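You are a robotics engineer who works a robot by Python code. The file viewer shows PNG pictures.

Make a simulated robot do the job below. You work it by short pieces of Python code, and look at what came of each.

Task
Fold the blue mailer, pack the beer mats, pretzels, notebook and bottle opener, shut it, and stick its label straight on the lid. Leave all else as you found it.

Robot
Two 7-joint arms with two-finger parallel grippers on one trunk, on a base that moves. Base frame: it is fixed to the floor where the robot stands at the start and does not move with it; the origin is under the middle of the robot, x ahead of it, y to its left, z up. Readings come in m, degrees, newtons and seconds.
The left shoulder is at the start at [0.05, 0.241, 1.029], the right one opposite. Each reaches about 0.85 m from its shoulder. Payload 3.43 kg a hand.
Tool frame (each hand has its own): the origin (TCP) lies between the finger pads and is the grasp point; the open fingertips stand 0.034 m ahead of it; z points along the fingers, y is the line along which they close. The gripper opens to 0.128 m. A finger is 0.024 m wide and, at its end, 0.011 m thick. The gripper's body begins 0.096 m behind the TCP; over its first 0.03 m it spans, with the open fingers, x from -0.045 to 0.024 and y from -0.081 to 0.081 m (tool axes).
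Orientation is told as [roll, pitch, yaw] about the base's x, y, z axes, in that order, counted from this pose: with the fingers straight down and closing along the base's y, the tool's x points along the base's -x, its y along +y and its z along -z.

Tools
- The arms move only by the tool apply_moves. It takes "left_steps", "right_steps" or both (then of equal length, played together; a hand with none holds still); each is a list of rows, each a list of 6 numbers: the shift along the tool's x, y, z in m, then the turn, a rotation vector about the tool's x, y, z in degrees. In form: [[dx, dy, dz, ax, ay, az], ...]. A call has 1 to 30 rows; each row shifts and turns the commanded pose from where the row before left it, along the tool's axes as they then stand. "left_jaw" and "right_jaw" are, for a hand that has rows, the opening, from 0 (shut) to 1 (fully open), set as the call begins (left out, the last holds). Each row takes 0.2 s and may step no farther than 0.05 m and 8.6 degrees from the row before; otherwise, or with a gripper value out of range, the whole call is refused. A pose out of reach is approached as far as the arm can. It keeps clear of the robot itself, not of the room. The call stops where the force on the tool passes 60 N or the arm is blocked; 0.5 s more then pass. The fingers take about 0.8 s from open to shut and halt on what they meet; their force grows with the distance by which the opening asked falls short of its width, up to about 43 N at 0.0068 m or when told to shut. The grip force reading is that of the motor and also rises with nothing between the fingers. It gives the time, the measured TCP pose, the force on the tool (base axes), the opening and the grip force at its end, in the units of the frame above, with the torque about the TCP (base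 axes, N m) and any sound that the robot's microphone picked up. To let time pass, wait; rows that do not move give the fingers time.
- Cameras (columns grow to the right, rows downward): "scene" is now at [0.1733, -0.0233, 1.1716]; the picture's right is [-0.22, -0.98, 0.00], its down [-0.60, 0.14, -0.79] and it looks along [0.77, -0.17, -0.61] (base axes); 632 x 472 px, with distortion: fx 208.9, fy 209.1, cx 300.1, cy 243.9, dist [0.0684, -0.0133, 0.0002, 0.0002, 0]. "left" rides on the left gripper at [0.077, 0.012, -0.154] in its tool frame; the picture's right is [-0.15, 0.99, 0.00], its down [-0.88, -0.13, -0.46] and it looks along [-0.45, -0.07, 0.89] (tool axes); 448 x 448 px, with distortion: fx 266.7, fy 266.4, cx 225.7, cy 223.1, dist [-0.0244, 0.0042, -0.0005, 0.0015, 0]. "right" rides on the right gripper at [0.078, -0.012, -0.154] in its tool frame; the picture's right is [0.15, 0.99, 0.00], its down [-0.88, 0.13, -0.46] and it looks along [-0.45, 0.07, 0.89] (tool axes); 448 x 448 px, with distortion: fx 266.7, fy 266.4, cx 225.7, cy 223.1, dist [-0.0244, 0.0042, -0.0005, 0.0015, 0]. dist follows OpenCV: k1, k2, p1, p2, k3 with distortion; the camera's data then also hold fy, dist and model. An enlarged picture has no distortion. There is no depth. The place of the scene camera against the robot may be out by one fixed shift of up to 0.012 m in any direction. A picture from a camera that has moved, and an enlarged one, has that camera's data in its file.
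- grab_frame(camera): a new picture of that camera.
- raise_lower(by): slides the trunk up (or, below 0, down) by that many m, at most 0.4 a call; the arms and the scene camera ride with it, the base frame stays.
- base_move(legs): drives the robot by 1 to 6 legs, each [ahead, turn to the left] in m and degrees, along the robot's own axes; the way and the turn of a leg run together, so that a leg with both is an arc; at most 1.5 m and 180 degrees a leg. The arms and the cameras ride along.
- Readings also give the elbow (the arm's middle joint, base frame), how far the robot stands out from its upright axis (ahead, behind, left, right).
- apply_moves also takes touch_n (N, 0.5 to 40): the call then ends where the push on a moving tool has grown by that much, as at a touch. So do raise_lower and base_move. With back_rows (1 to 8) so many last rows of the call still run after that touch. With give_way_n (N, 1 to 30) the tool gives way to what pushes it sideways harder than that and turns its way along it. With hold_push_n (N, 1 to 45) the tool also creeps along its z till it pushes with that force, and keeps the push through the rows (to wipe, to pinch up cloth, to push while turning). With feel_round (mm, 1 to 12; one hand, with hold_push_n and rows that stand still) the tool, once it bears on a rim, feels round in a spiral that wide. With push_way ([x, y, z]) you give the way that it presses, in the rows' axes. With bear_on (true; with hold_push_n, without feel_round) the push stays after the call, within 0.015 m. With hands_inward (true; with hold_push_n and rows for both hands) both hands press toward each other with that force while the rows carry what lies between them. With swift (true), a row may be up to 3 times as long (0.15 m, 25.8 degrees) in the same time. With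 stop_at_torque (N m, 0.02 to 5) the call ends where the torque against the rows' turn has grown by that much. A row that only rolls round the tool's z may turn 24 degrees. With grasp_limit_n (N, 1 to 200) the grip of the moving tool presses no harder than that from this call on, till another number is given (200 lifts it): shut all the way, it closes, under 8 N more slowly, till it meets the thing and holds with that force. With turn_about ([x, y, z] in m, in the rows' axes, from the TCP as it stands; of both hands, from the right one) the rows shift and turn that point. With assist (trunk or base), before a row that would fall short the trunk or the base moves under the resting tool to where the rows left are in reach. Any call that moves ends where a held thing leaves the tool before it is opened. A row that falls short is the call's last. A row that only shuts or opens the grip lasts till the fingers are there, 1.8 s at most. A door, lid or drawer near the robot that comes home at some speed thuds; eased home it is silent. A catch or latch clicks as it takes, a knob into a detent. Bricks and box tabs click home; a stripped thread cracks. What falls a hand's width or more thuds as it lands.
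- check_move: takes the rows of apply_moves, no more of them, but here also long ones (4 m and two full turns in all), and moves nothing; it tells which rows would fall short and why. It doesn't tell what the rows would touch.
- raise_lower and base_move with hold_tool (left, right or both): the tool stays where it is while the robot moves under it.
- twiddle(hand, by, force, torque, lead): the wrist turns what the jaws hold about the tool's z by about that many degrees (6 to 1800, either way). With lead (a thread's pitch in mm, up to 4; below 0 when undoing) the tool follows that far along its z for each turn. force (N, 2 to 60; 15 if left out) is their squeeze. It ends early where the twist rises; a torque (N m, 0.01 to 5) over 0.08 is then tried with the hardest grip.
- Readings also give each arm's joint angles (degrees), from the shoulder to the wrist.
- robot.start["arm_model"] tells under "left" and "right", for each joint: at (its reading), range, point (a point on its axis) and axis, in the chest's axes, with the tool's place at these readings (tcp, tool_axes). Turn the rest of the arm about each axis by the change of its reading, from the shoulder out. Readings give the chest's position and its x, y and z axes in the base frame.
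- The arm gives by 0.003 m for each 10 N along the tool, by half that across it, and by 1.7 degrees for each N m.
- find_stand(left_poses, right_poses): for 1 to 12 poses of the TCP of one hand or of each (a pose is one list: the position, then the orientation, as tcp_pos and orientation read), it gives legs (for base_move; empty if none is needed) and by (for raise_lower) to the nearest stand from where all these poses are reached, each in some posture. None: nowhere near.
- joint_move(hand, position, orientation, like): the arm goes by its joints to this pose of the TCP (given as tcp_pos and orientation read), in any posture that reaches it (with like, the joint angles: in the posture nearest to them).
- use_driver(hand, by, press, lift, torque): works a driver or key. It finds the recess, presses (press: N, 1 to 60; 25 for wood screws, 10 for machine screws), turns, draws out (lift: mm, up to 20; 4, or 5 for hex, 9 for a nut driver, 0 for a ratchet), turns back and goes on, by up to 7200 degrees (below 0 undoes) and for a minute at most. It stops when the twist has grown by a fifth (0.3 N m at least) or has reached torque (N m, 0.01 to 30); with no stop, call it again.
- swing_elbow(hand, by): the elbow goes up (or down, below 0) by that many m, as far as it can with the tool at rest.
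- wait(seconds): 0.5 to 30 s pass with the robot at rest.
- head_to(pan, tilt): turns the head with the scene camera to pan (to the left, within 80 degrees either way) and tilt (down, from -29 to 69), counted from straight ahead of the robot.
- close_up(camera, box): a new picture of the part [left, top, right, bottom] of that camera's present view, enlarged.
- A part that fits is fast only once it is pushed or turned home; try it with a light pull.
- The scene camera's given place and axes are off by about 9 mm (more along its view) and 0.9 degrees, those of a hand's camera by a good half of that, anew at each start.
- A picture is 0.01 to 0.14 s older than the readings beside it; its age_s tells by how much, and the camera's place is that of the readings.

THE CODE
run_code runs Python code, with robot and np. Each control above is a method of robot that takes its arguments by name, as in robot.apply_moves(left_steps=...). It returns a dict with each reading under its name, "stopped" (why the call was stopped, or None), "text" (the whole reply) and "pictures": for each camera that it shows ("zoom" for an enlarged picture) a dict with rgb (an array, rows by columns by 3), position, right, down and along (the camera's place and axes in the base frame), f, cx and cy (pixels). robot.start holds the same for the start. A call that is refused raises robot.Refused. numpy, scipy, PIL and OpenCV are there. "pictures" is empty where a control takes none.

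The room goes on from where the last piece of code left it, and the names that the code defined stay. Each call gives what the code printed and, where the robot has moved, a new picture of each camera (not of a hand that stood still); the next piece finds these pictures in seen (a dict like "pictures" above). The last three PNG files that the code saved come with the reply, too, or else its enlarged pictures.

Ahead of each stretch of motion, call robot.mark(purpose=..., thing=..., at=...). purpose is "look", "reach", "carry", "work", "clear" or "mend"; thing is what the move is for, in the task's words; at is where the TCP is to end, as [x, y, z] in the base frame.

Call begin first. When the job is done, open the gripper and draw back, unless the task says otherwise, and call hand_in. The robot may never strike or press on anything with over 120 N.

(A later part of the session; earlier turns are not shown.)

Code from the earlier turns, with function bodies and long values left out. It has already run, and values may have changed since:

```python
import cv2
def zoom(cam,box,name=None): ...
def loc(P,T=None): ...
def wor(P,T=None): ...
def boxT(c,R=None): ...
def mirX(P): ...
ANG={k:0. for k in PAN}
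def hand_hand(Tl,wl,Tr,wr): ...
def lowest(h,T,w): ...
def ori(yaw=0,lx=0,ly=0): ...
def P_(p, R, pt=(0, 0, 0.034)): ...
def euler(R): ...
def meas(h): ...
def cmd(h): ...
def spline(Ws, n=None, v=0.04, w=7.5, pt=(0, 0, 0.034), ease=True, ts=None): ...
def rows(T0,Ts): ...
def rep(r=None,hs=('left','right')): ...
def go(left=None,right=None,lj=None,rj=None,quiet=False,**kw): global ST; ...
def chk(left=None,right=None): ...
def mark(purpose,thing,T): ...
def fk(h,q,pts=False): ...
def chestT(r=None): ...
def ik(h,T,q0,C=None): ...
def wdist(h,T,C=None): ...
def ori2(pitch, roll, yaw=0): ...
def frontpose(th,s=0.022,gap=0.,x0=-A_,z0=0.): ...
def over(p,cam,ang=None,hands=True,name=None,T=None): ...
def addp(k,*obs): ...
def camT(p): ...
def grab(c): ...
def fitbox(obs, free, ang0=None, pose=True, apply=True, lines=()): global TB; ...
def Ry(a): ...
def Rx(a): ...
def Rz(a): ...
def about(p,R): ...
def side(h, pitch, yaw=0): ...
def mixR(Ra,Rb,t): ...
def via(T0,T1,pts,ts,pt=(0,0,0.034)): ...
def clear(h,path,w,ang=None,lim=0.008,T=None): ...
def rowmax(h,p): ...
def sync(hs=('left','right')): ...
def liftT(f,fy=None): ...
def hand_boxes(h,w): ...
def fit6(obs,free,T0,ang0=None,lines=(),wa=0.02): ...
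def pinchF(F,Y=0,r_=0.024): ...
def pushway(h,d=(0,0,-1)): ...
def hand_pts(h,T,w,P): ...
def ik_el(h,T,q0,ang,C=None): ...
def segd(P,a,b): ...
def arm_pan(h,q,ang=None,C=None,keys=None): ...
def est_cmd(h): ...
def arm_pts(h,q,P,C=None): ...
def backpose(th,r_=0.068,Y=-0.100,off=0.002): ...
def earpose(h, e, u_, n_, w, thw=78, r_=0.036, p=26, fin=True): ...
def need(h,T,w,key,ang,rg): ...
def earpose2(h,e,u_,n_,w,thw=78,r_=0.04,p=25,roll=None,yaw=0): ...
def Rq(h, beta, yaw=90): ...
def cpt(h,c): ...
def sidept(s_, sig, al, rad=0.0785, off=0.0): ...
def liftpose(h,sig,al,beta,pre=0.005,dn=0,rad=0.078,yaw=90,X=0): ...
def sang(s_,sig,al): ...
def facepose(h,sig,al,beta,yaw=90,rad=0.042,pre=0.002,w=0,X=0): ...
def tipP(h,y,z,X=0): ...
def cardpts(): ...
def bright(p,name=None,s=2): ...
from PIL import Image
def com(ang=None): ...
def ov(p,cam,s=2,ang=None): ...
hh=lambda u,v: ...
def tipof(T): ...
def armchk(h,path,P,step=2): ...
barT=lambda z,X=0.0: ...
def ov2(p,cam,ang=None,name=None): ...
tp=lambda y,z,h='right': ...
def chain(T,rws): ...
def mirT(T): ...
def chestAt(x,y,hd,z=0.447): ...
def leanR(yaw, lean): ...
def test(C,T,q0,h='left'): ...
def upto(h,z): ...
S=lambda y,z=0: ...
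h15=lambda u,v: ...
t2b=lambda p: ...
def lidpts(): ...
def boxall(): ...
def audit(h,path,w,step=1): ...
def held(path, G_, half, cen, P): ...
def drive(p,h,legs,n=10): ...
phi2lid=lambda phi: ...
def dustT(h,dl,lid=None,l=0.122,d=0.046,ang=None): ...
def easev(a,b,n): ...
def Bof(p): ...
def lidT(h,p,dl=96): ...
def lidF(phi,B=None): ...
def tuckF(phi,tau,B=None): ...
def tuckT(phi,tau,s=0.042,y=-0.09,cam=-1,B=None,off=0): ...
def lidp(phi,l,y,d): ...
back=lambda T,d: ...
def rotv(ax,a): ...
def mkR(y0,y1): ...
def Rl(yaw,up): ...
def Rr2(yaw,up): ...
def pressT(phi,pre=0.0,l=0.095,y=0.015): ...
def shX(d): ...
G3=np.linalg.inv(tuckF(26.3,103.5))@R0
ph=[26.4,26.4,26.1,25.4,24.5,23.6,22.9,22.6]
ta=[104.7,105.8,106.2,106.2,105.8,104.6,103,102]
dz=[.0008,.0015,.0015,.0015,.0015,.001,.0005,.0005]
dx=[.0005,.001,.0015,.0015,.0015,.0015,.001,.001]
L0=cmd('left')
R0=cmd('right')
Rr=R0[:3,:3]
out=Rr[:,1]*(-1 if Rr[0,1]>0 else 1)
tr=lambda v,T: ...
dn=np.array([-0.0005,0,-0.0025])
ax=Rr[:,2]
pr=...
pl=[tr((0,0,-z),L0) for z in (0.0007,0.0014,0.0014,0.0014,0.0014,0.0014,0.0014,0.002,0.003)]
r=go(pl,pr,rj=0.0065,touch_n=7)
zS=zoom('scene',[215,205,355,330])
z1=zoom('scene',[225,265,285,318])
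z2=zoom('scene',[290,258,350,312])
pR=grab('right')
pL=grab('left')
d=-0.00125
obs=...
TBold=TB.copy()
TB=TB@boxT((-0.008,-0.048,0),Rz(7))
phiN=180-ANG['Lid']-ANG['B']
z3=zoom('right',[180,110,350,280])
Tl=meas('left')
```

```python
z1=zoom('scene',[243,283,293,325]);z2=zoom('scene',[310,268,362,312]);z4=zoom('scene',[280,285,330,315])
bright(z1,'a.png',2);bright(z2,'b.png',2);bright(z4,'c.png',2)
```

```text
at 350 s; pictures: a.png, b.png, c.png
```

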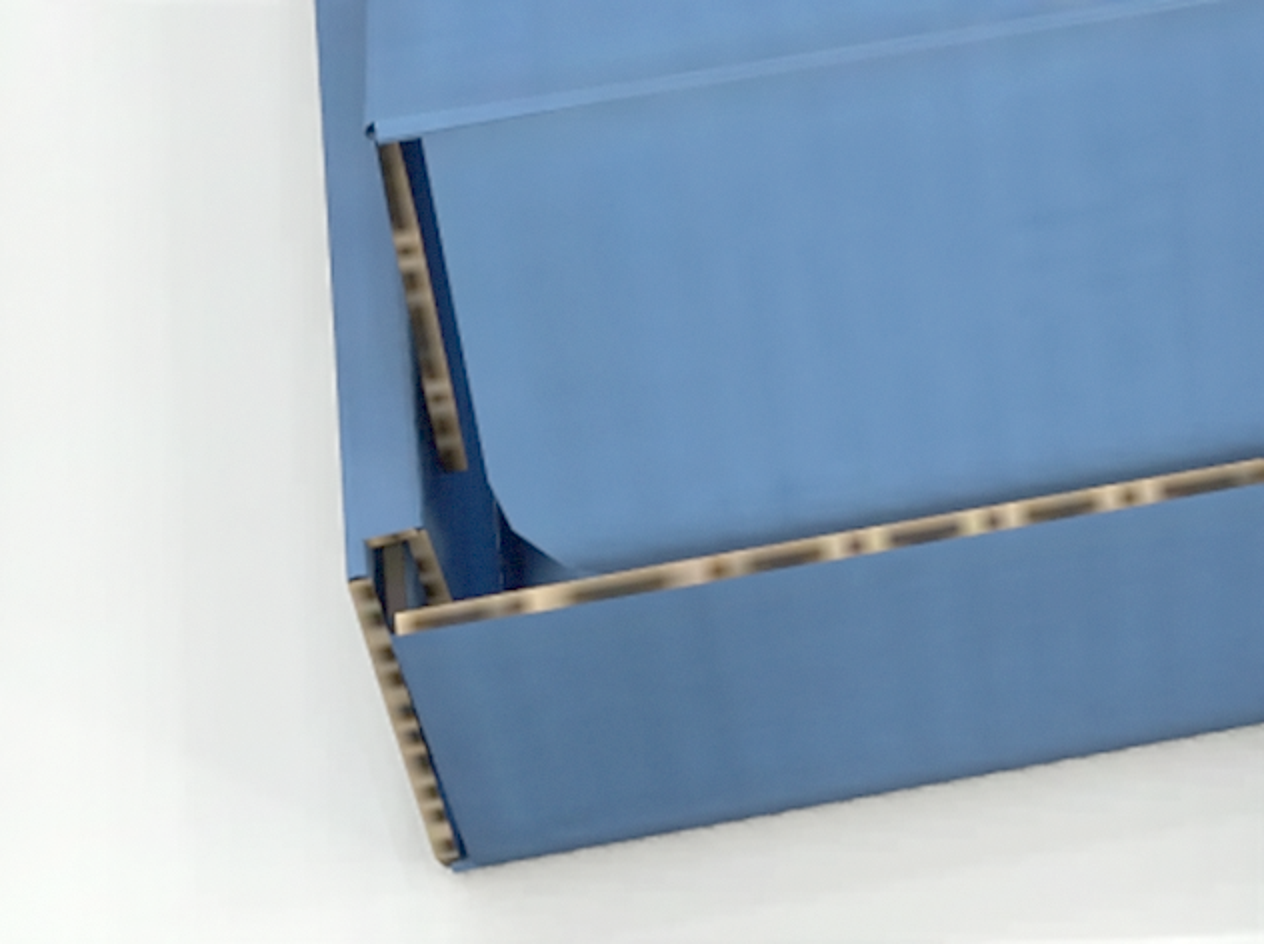

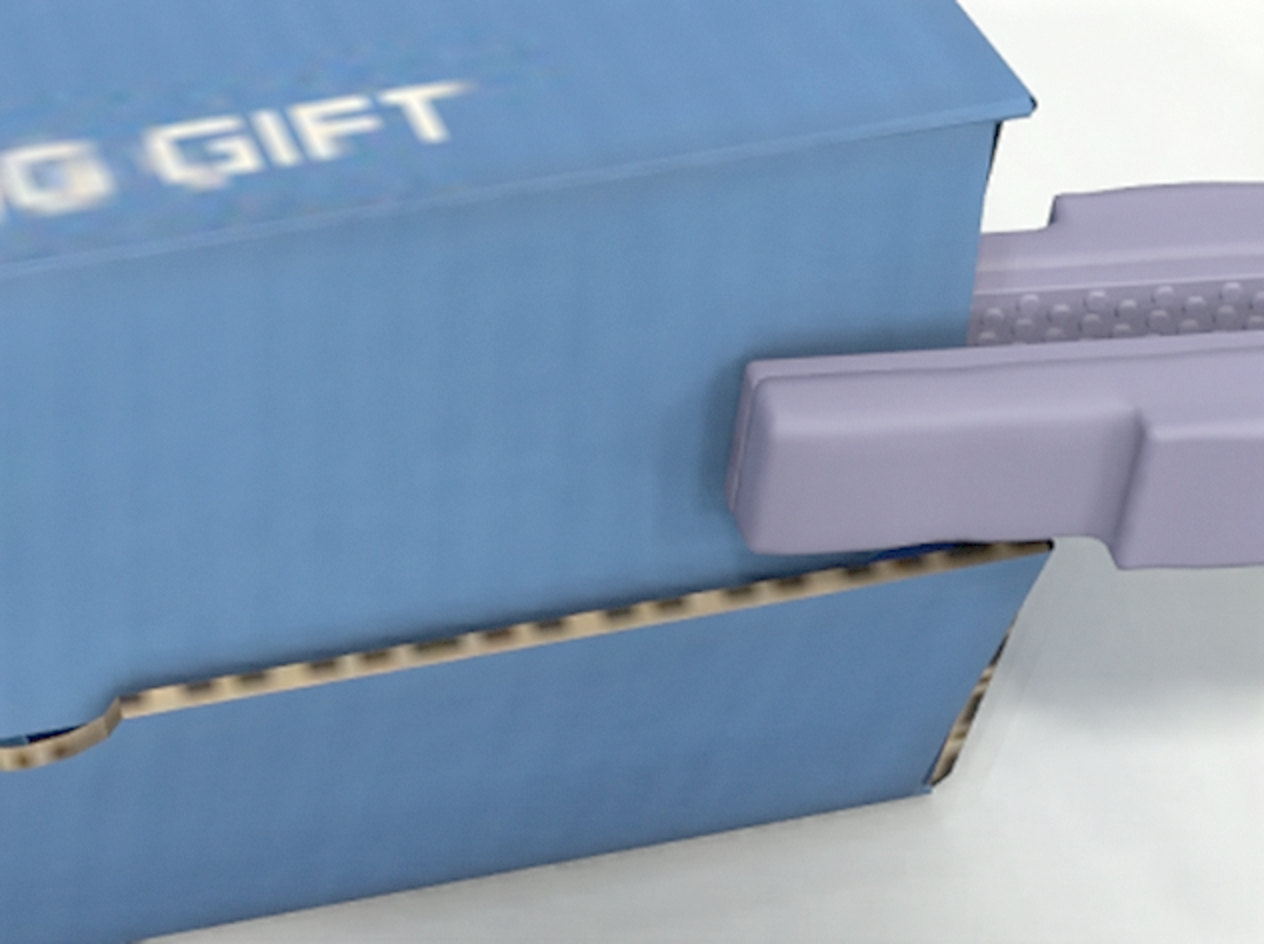

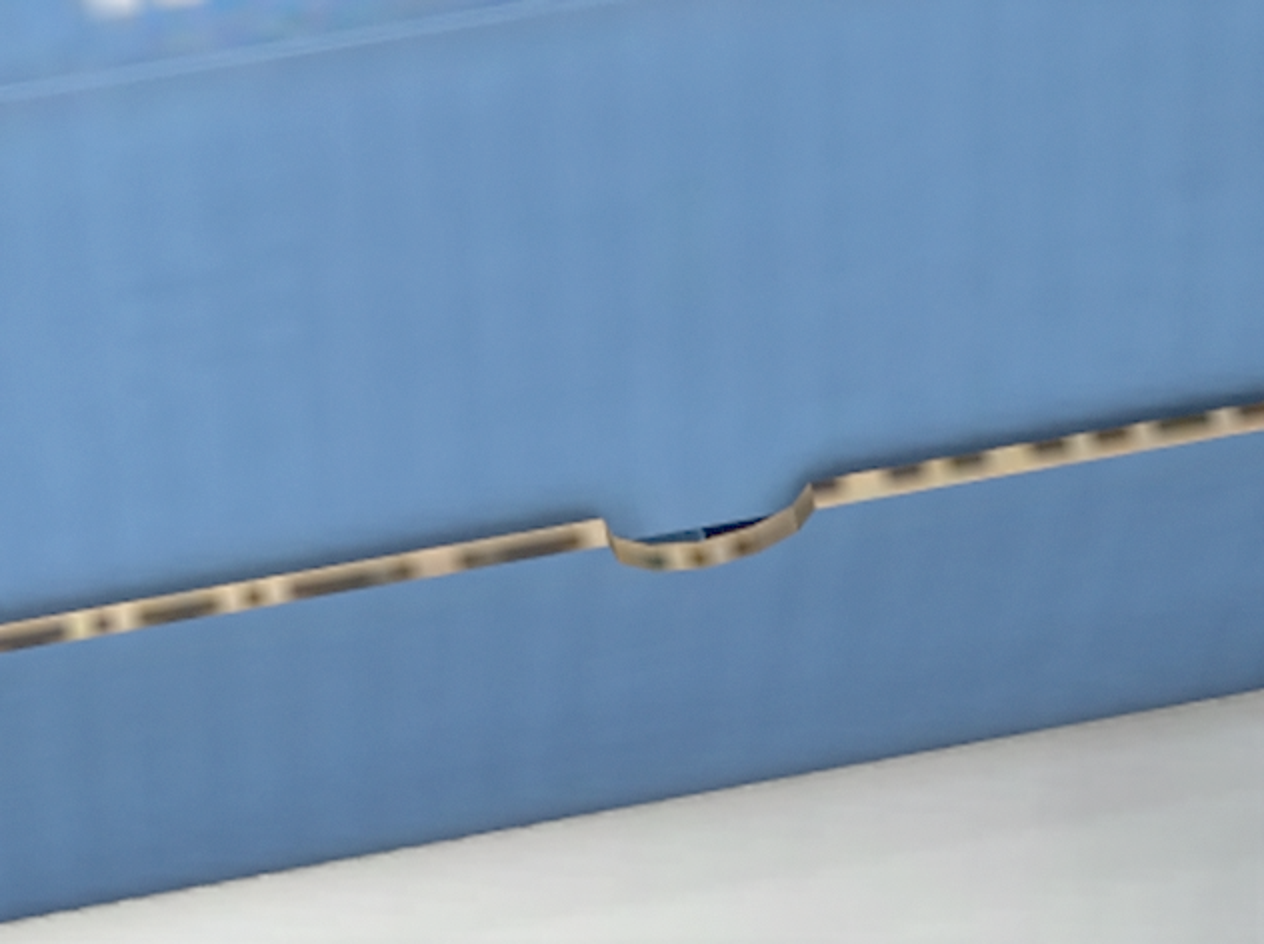

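```python
ANG['F']=84;ANG['T']=95
L0=cmd('left')
# fingertip's front edge 5 mm over the lid at l=0.115
Tg=pressT(phiN,pre=-0.005,l=0.115,y=-0.01)
t0=tipof(L0);t1=tipof(Tg);print(t0,t1)
path=spline(via(L0,Tg,[t0+(t1-t0)*np.array([0.45,0.45,0.75])+[0,0,0.004]],[0.5]),v=0.02)
print(len(path),clear('left',path,0.04,ANG,0.012),chk(path));audit('left',path,0.04)
print(hand_hand(Tg,0.04,cmd('right'),0.018))
```

```text
[0.0569 0.0506 0.1034] [-0.0071 -0.01    0.1285]
7 {'Lid': (0.0051, 'tip+', 6)} every row is in reach
arm-card 0.265 arm-lid 0.155 hand-card 0.356 hand-lid 0.005 wd 0.522..0.536 ikerr 0.0 q end [ 83.   4. -89.  70.  83. -88.  78.]
(0.0658, 'tip-', 'tip+')
at 350 s; pictures: scene
```

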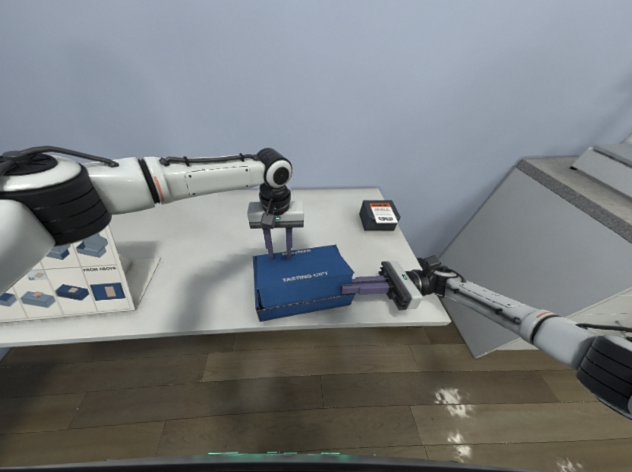

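```python
mark('mend','lid of the blue mailer',pressT(phiN,l=0.115,y=-0.01))
r=go(path)
L0=cmd('left')
r=go([tr((0,0,-0.001*(i+1)),L0) for i in range(13)],touch_n=2.5)
rep()
z3=zoom('right',[180,90,350,260]);bright(z3,'a.png',2)
```

```text
STOPPED stopped in row 3 (right hand): the held thing left the tool; the commanded pose is now the measured one
left tip [0.0501 0.0486 0.1108] eul [ 0.2 -0.4 -7.8] err mm [0. 0. 0.] F [0.5 0.2 0.7] w 0.0396 ff 0.1 q [86.2, 10.3, -97.5, 66.0, 89.6, -81.0, 60.4]
["left joints allow a turn about the tool's z of: [230.0, -110.0]", 'stops so far: 2, the hardest at 64 N', 'stopped in row 3 (right hand): the held thing left the tool; the commanded pose is now the measured one']
STOPPED stopped in row 6 (left hand): the force on the tool changed by as much as was asked; the commanded pose now lies on the row's line, as far along as the tool got
left tip [0.0503 0.0489 0.1105] eul [ 0.2 -0.4 -7.8] err mm [0. 0. 0.] F [-0.4 -0.4  0.1] w 0.0396 ff 0.1 q [86.1, 10.3, -97.4, 66.0, 89.5, -81.1, 60.4]
["left joints allow a turn about the tool's z of: [230.0, -110.0]", 'stops so far: 2, the hardest at 64 N', "stopped in row 6 (left hand): the force on the tool changed by as much as was asked; the commanded pose now lies on the row's line, as far along as the tool got"]
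STOPPED stopped in row 6 (left hand): the force on the tool changed by as much as was asked; the commanded pose now lies on the row's line, as far along as the tool got
left tip [0.0503 0.0489 0.1105] eul [ 0.2 -0.4 -7.8] err mm [0. 0. 0.] F [-0.4 -0.4  0.1] w 0.0396 ff 0.1 q [86.1, 10.3, -97.4, 66.0, 89.5, -81.1, 60.4]
right tip [-0.0801 -0.0895  0.103 ] eul [-92.3  78.8 170.6] err mm [-1.8 -0.1  0. ] F [ 0.2  0.6 -0.4] w 0.0076 ff 0.7 q [42.1, 40.6, -72.5, 54.0, -15.8, 82.6, -112.0]
["left joints allow a turn about the tool's z of: [230.0, -110.0]", 'stops so far: 2, the hardest at 64 N', "stopped in row 6 (left hand): the force on the tool changed by as much as was asked; the commanded pose now lies on the row's line, as far along as the tool got"]
at 353 s; pictures: scene, left, a.png
```

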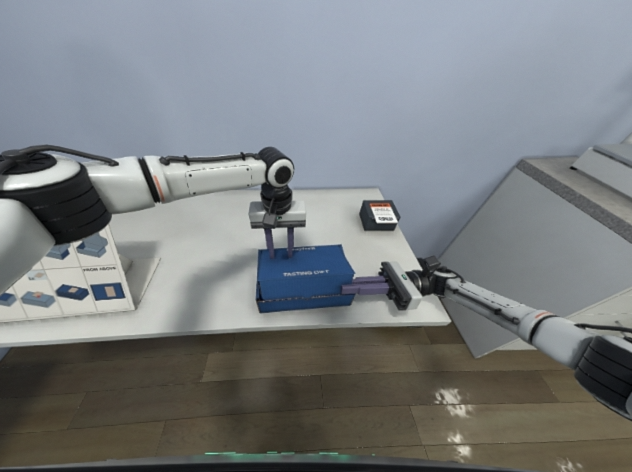

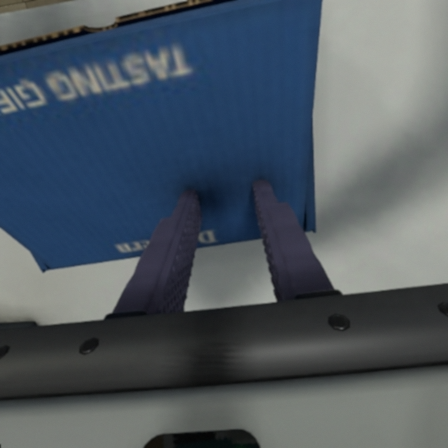

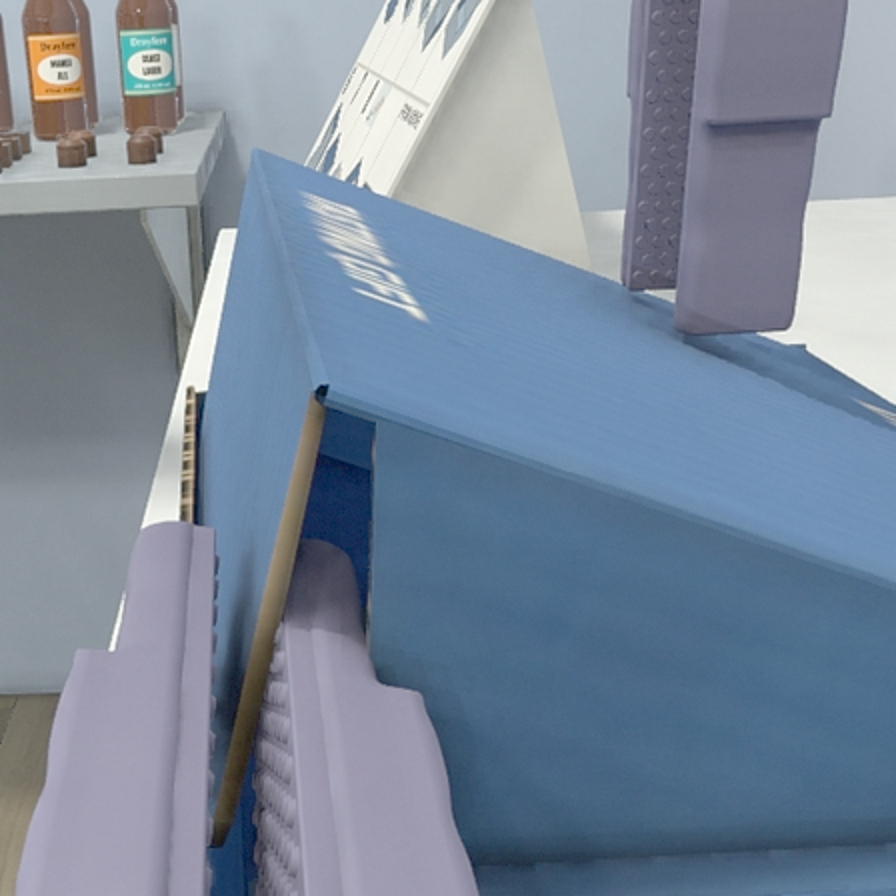

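```python
zS=zoom('scene',[235,225,375,330]);pR=grab('right');pL=grab('left')
bright(zS,'a.png',2)
Image.fromarray(cv2.resize(np.hstack([bright(pL),bright(pR)]),None,fx=1.5,fy=1.5,interpolation=cv2.INTER_CUBIC)).save('b.png')
```

```text
at 353 s; pictures: a.png, b.png
```

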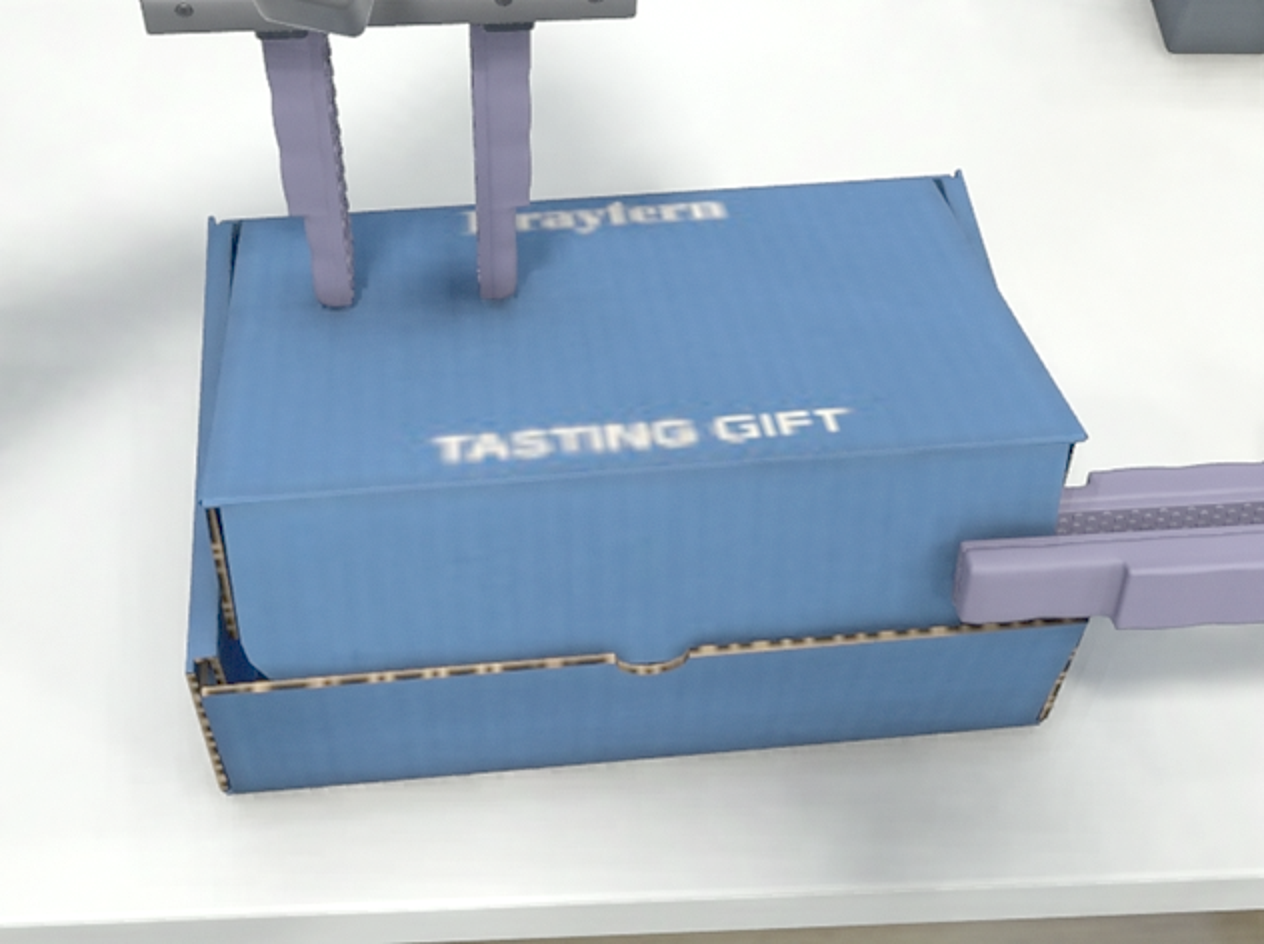

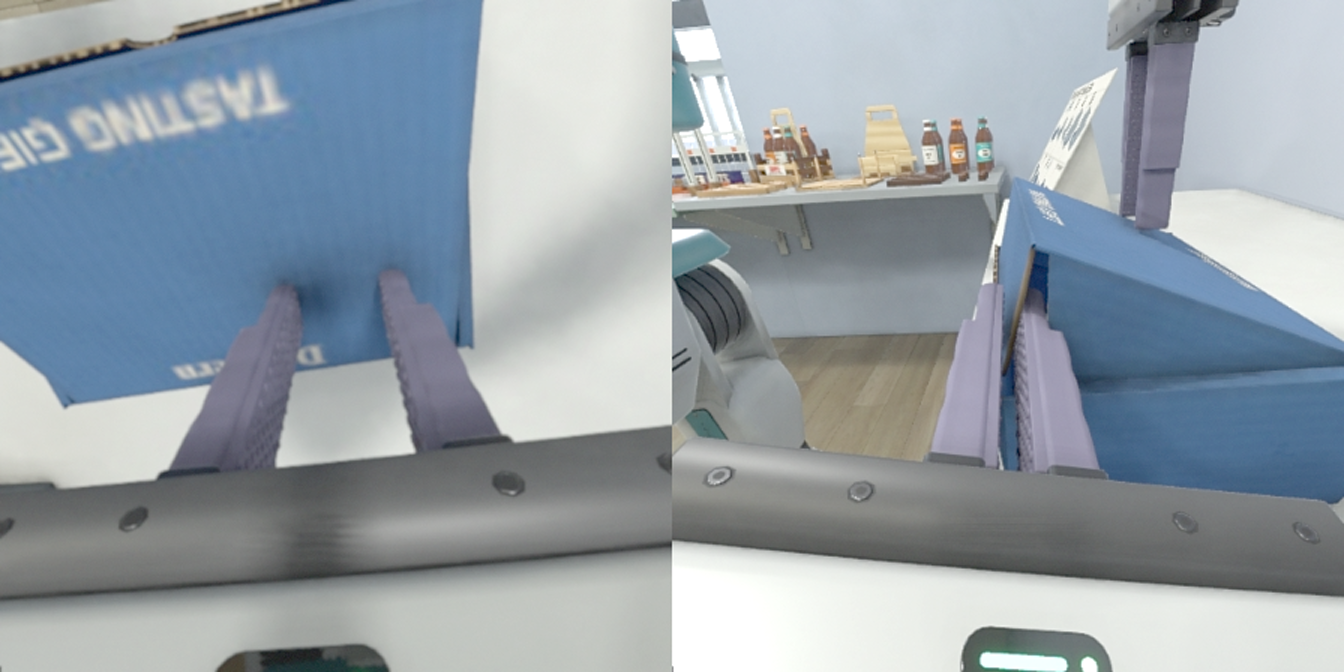

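```python
d=-0.00125
obs=[('scene',zS,*hh(200,502),'Lid',(0.338,0.123,d)),('scene',zS,*hh(1086,438),'Lid',(0.338,-0.123,d)),
('scene',zS,*hh(205,696),'F',(-0.169,0.131,d)),('scene',zS,*hh(1086,620),'F',(-0.169,-0.131,d)),
('scene',zS,*hh(229,794),'base',(-0.088,0.132,-0.002)),('scene',zS,*hh(1040,724),'base',(-0.088,-0.132,-0.002)),
('scene',zS,*hh(210,217),'SL',(0.088,0.2175,d)),('scene',zS,*hh(960,171),'SR',(0.088,-0.2175,d)),('scene',zS,*hh(188,674),'SL',(-0.088,0.2175,d)),
('right',pR,*h15(1014-672,177),'Lid',(0.338,0.123,d)),('right',pR,*h15(1033-672,246),'Lid',(0.338,-0.123,d)),('left',pL,*h15(473,348),'SL',(0.088,0.2175,d)),('left',pL,*h15(67,407),'SR',(0.088,-0.2175,d))]
TB=TBold@boxT((0,-0.05,0),Rz(0))
T_,a_=fitbox(obs,['Lid','F'],ang0={'Lid':180-22-ANG['B'],'T':95},apply=True)
phiN=180-ANG['Lid']-ANG['B'];print('phi',phiN, np.round(np.linalg.inv(TBold)@TB,4))
rep()
ov2(zS,'scene',name='a.png')
Tl=meas('left')
for sy in (-1,1):
    p=wor((0.012,sy*0.025,0.034),Tl);print(np.round(p,4),np.round(loc(p,lidF(phiN))-[0.168,0,0],4))
```

```text
shift [-0.0018 -0.0038  1.498 ] {'Lid': np.float64(67.5), 'F': np.float64(85.1)} res mm [-0.1  1.   1.3 -0.6 -2.   0.   2.4 -0.3  1.   2.  -1.   1.  -1.5 -2.1  0.9 -3.6 -0.9 -0.8 -0.4  0.5 -0.4 -1.3  2.1  0.5 -4.8  3.9]
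phi 21.523955241203694 [[ 0.9997 -0.0261  0.     -0.0018]
 [ 0.0261  0.9997  0.     -0.0538]
 [ 0.      0.      1.      0.    ]
 [ 0.      0.      0.      1.    ]]
STOPPED stopped in row 6 (left hand): the force on the tool changed by as much as was asked; the commanded pose now lies on the row's line, as far along as the tool got
left tip [0.0327 0.0616 0.1105] eul [ 0.2 -0.4 -1.9] err mm [0. 0. 0.] F [-0.3 -0.4  0.1] w 0.0396 ff 0.1 q [86.1, 10.3, -97.4, 66.0, 89.5, -81.1, 60.4]
right tip [-0.0827 -0.0894  0.103 ] eul [-92.3  78.8 176.5] err mm [-1.8 -0.3  0. ] F [ 0.2  0.6 -0.4] w 0.0076 ff 0.7 q [42.1, 40.6, -72.5, 54.0, -15.8, 82.6, -112.0]
["left joints allow a turn about the tool's z of: [230.0, -110.0]", 'stops so far: 2, the hardest at 64 N', "stopped in row 6 (left hand): the force on the tool changed by as much as was asked; the commanded pose now lies on the row's line, as far along as the tool got"]
[0.0199 0.037  0.1103] [ 0.072   0.037  -0.0042]
[0.0216 0.087  0.1105] [ 0.0705  0.087  -0.0049]
at 353 s; pictures: a.png
```

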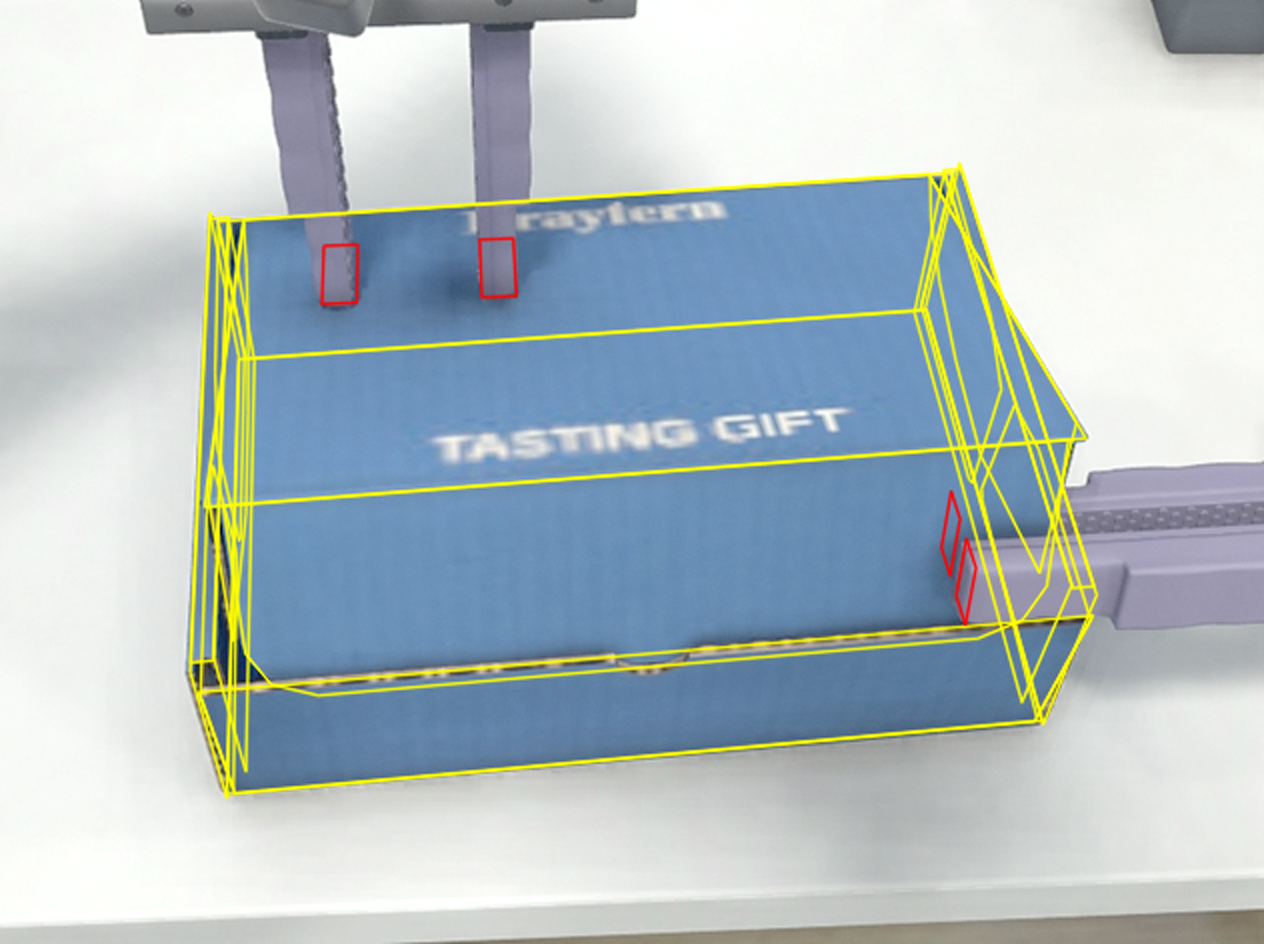

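```python
L0=cmd('left')
mark('mend','lid of the blue mailer',tr((0,0,-0.005),L0))
r=go([tr((0,0,-0.001*(i+1)),L0) for i in range(6)],touch_n=6)
z3=zoom('right',[180,90,350,260]);bright(z3,'a.png',2)
rep(hs=('right',))
```

```text
STOPPED stopped in row 6 (left hand): the force on the tool changed by as much as was asked; the commanded pose now lies on the row's line, as far along as the tool got
left tip [0.0333 0.0604 0.1094] eul [ 0.2 -0.4 -1.9] err mm [0. 0. 0.] F [-0.3 -0.3  0. ] w 0.0396 ff 0.0 q [86.0, 10.3, -97.3, 65.9, 89.3, -81.1, 60.3]
["left joints allow a turn about the tool's z of: [230.0, -110.0]", 'stops so far: 2, the hardest at 64 N', "stopped in row 6 (left hand): the force on the tool changed by as much as was asked; the commanded pose now lies on the row's line, as far along as the tool got"]
STOPPED stopped in row 6 (left hand): the force on the tool changed by as much as was asked; the commanded pose now lies on the row's line, as far along as the tool got
right tip [-0.0828 -0.0894  0.103 ] eul [-92.2  78.9 176.5] err mm [-1.9 -0.3  0. ] F [ 0.2  1.  -0.3] w 0.0076 ff 0.2 q [42.1, 40.6, -72.5, 54.1, -15.8, 82.6, -112.0]
["left joints allow a turn about the tool's z of: [230.0, -110.0]", 'stops so far: 2, the hardest at 64 N', "stopped in row 6 (left hand): the force on the tool changed by as much as was asked; the commanded pose now lies on the row's line, as far along as the tool got"]
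at 355 s; pictures: scene, a.png
```

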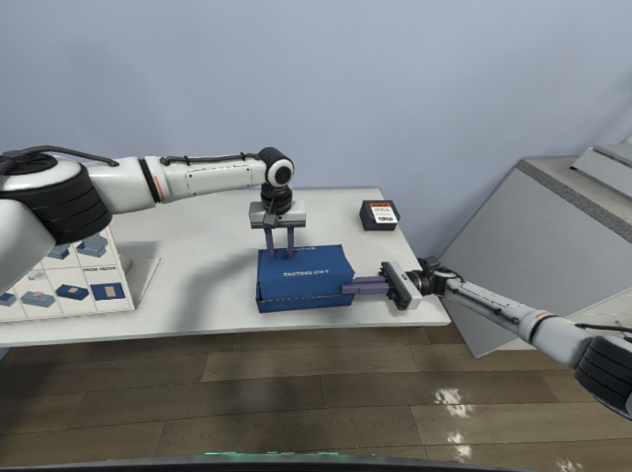

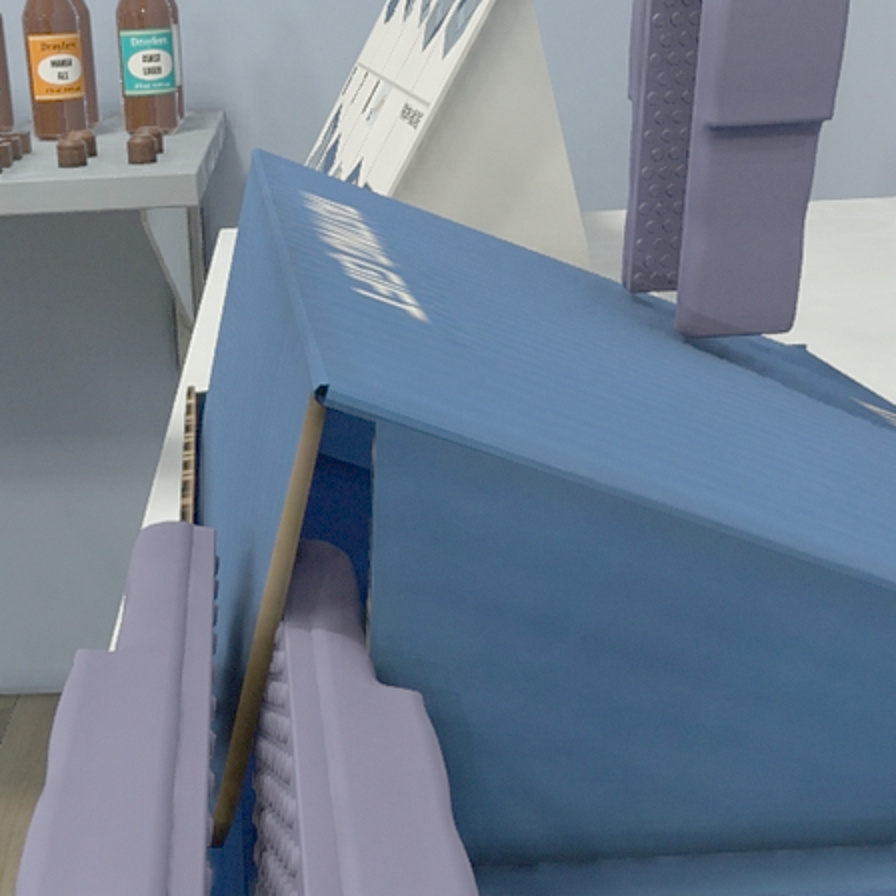

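```python
L0=cmd('left');R0=cmd('right')
Rr=R0[:3,:3];out=-Rr[:,1];ax=Rr[:,2];print(out,ax)
pr=[tr(out*0.0015,R0),tr(out*0.0038,R0),tr(out*0.0038,R0)]+[tr(out*0.0038-ax*d,R0) for d in (0.003,0.008,0.014,0.018)]
pl=[tr((0,0,-z),L0) for z in (0.003,0.005,0.0055,0.0055,0.0055,0.0055,0.0055)]
mark('mend','tuck flap of the blue mailer',pr[-1])
r=go(pl,pr,rj=0.016)
z3=zoom('right',[180,90,350,260]);bright(z3,'a.png',2)
zS=zoom('scene',[235,225,375,330]);ov2(zS,'scene',name='b.png')
```

```text
[-0.9826  0.0257  0.184 ] [ 0.0261  0.9997 -0.    ]
left tip [0.0335 0.059  0.1064] eul [-0.1 -0.4 -1.7] err mm [ 0.2 -1.2  2.5] F [-0.5 -0.8  3.9] w 0.0399 ff 0.8 q [85.6, 10.3, -97.2, 65.6, 89.1, -80.7, 60.1]
right tip [-0.0865 -0.1045  0.1062] eul [-92.6  79.  176.3] err mm [-1.3  2.5  2.5] F [1.5 3.4 0.1] w 0.0165 ff 1.3 q [42.0, 41.9, -72.0, 53.2, -15.9, 84.9, -112.0]
["left joints allow a turn about the tool's z of: [230.0, -110.0]", "right joints allow a turn about the tool's z of: [310.0, -70.0]", 'stops so far: 2, the hardest at 64 N']
at 357 s; pictures: scene, right, left, a.png, b.png
```

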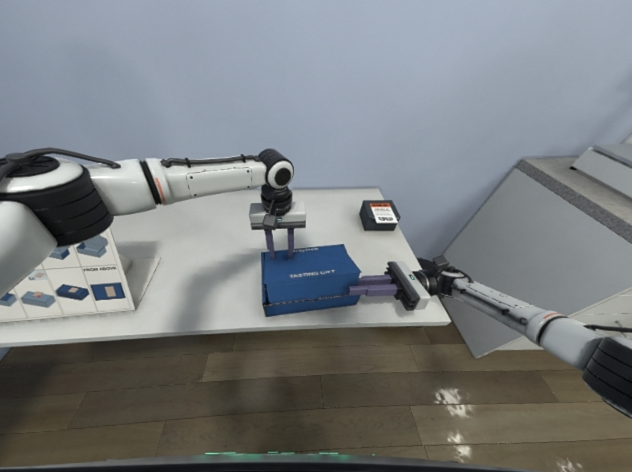

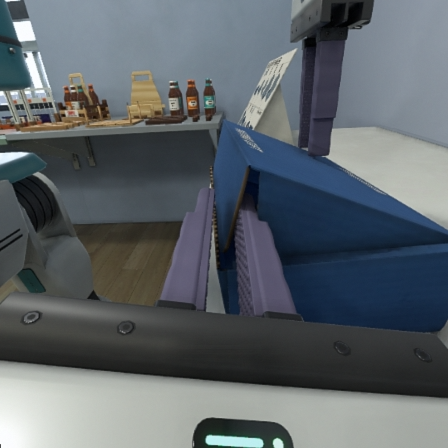

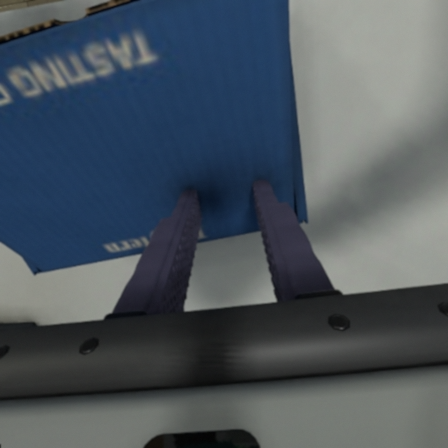

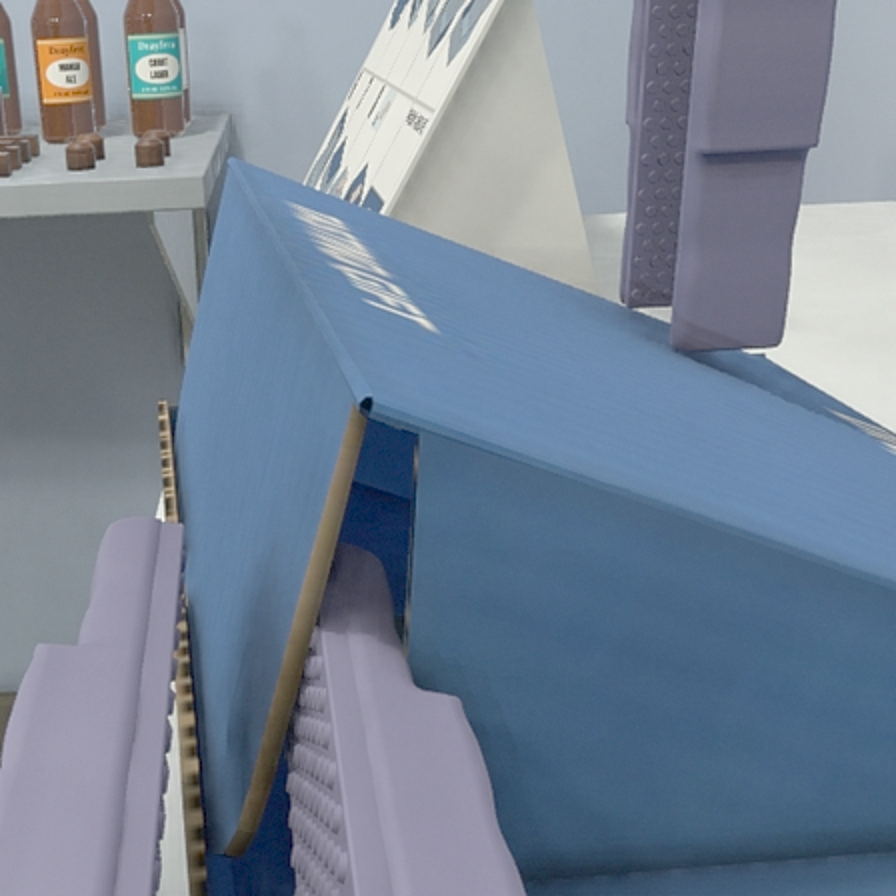

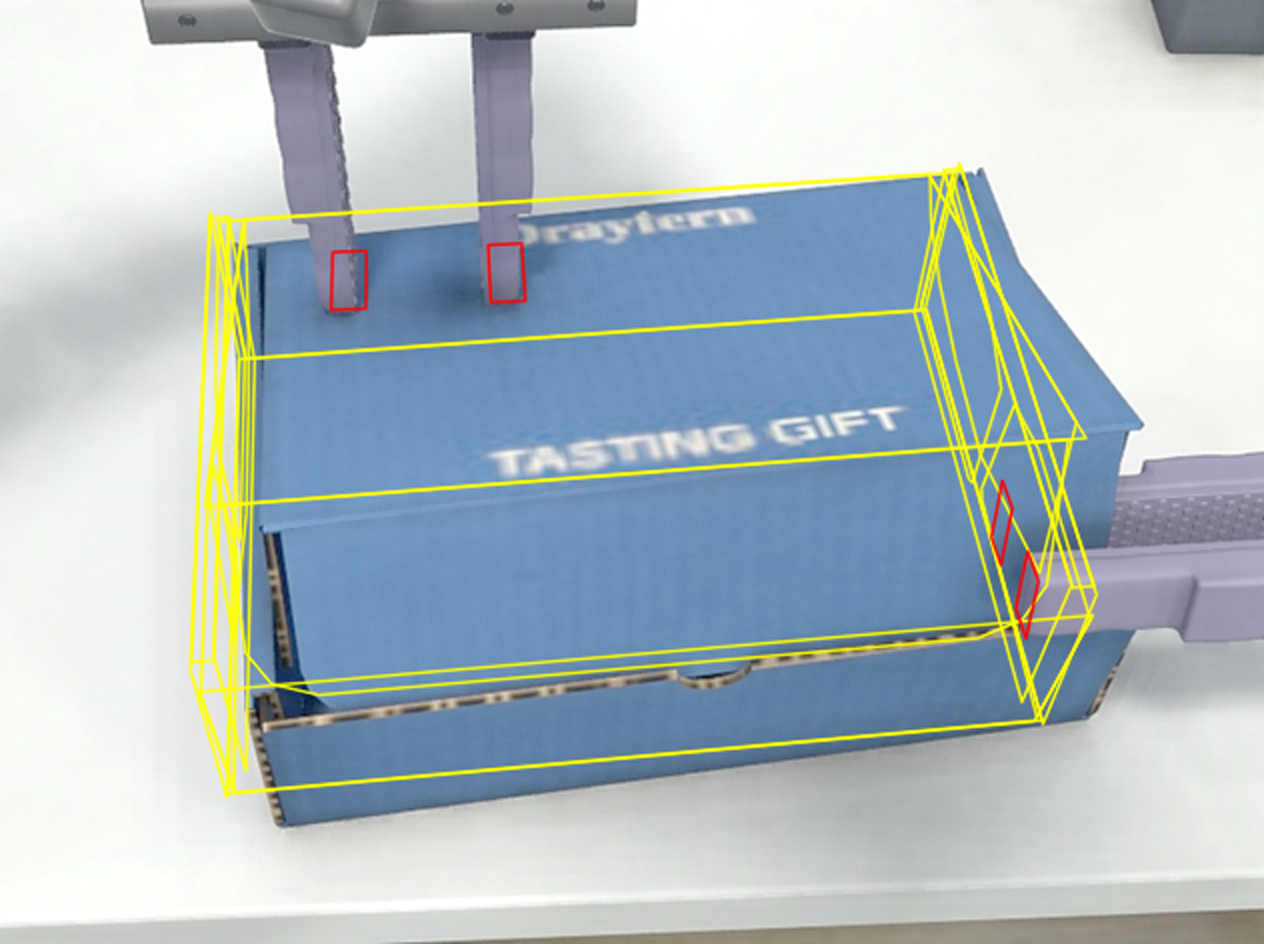

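```python
L0=cmd('left');R0=cmd('right')
zprev=zoom('right',[200,140,300,260])
pr=[tr(np.array([0,0,-z])-ax*d,R0) for z,d in ((0.002,0),(0.0045,0.001),(0.006,0.002),(0.0065,0.004),(0.0065,0.006))]
pl=[tr((0,0,-z),L0) for z in (0,0.0003,0.0008,0.001,0.001)]
mark('mend','tuck flap of the blue mailer',pr[-1])
r=go(pl,pr)
z3=zoom('right',[200,140,300,260]);Image.fromarray(cv2.resize(np.hstack([bright(zprev),bright(z3)]),None,fx=1.5,fy=1.5,interpolation=cv2.INTER_CUBIC)).save('a.png')
zS=zoom('scene',[235,225,375,330]);ov2(zS,'scene',name='b.png')
```

```text
left tip [0.0331 0.0602 0.1049] eul [ 0.1 -0.2 -1.8] err mm [-0.  -0.1  2. ] F [-0.4  0.2  4.1] w 0.0398 ff 0.0 q [85.5, 10.1, -97.2, 65.1, 89.1, -80.8, 59.8]
right tip [-0.0866 -0.1123  0.099 ] eul [-92.3  78.9 176.5] err mm [-1.3  0.7  1.8] F [ 0.2 -0.8  0.1] w 0.0161 ff 0.1 q [41.8, 41.0, -71.9, 50.0, -16.1, 86.9, -112.9]
["left joints allow a turn about the tool's z of: [230.0, -110.0]", "right joints allow a turn about the tool's z of: [310.0, -70.0]", 'stops so far: 2, the hardest at 64 N']
at 358 s; pictures: scene, right, a.png, b.png
```

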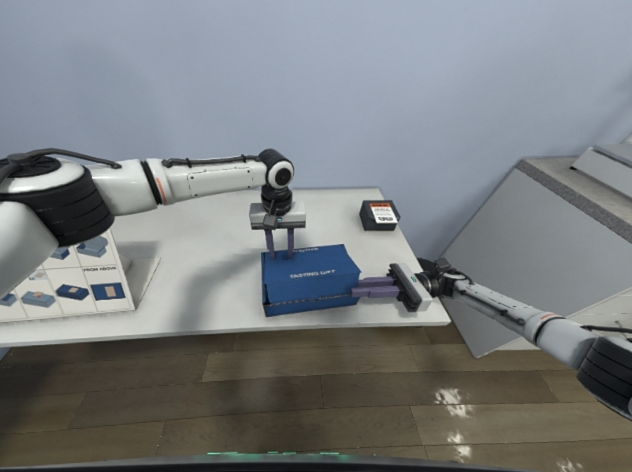

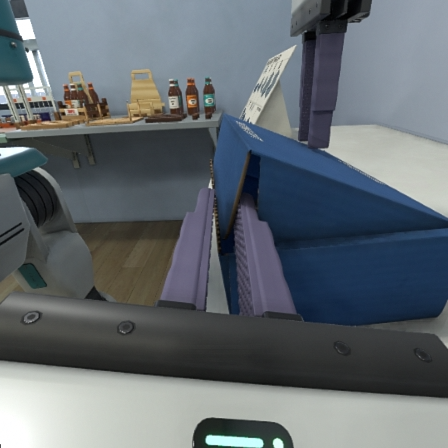

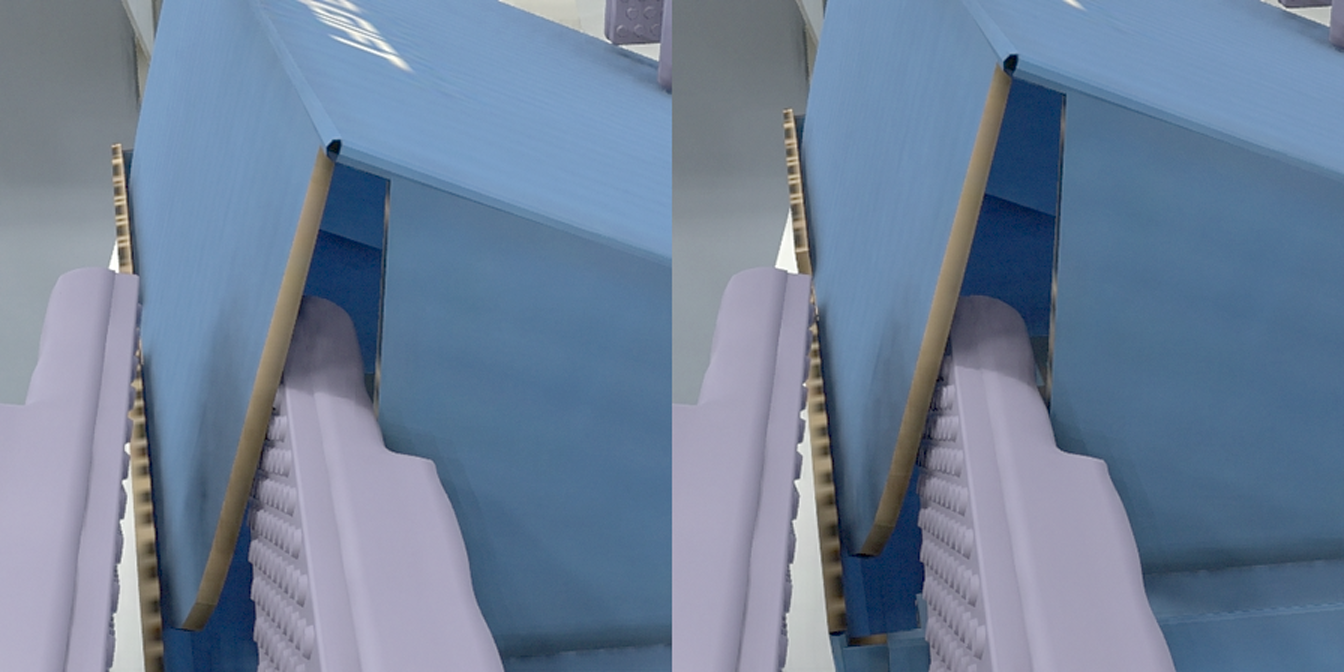

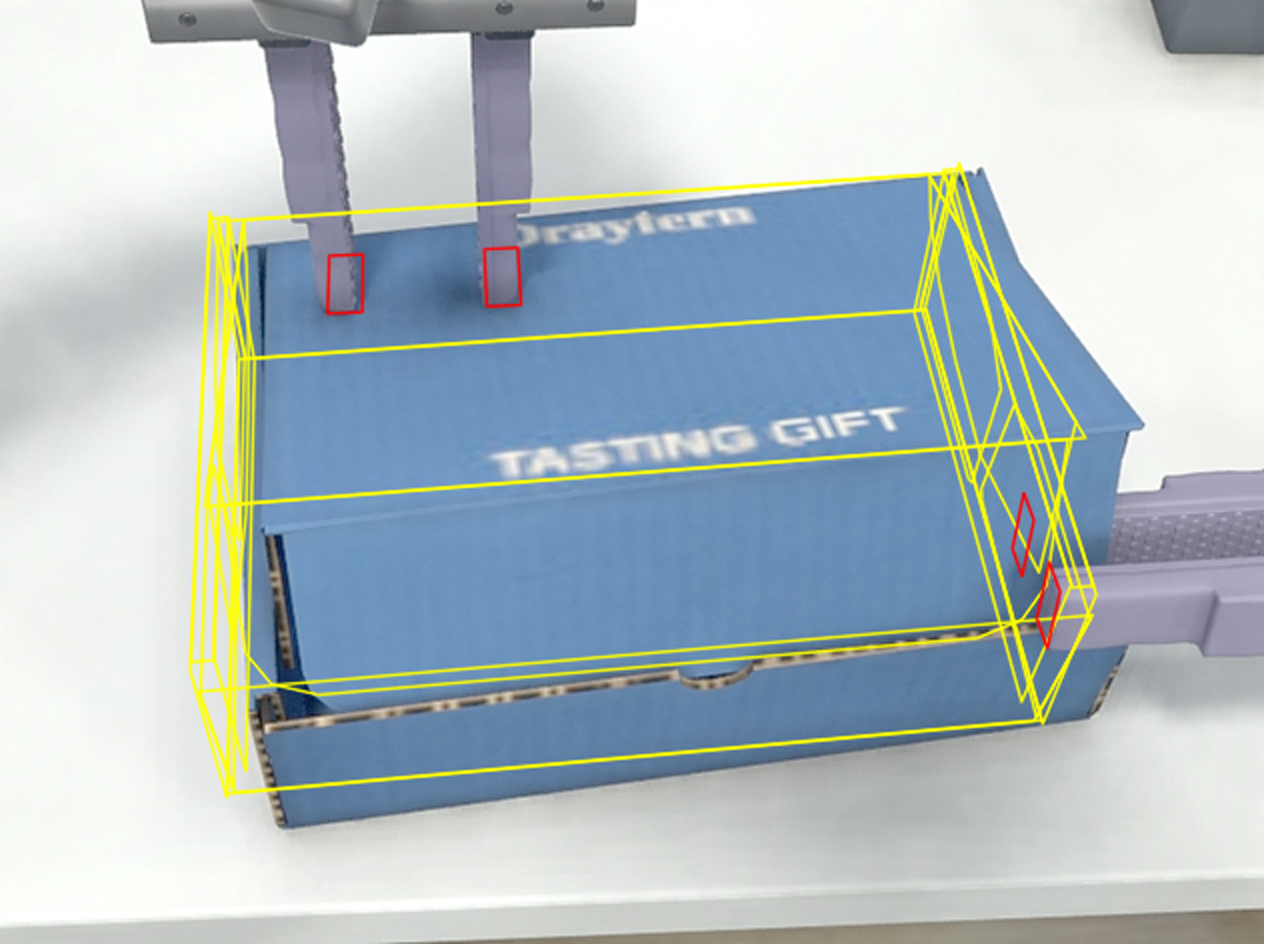

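```python
R0=cmd('right')
axb=Rz(2)@ax
pr=[tr(-axb*d+np.array([0,0,-0.0005]),R0) for d in (0.005,0.014,0.026,0.038,0.048,0.053)]
mark('clear','tuck flap of the blue mailer',pr[-1])
r=go(None,pr)
rep(hs=('left',))
zS=zoom('scene',[235,225,375,330]);bright(zS,'a.png',2);pR=grab('right');pL=grab('left')
Image.fromarray(cv2.resize(np.hstack([bright(pL),bright(pR)]),None,fx=1.5,fy=1.5,interpolation=cv2.INTER_CUBIC)).save('b.png')
```

```text
right tip [-0.087  -0.1642  0.0983] eul [-92.3  78.9 176.5] err mm [-2.2  1.8  1.6] F [ 0.2  0.  -0.2] w 0.0161 ff 0.0 q [43.8, 39.1, -71.2, 36.7, -17.0, 98.1, -114.2]
["right joints allow a turn about the tool's z of: [300.0, -60.0]", 'stops so far: 2, the hardest at 64 N']
left tip [0.0335 0.0602 0.1049] eul [ 0.1 -0.3 -1.8] err mm [ 0.3 -0.1  2. ] F [-0.4  0.7  4.2] w 0.0398 ff 0.0 q [85.5, 10.1, -97.2, 65.1, 89.0, -80.8, 59.9]
["right joints allow a turn about the tool's z of: [300.0, -60.0]", 'stops so far: 2, the hardest at 64 N']
at 360 s; pictures: scene, right, a.png, b.png
```

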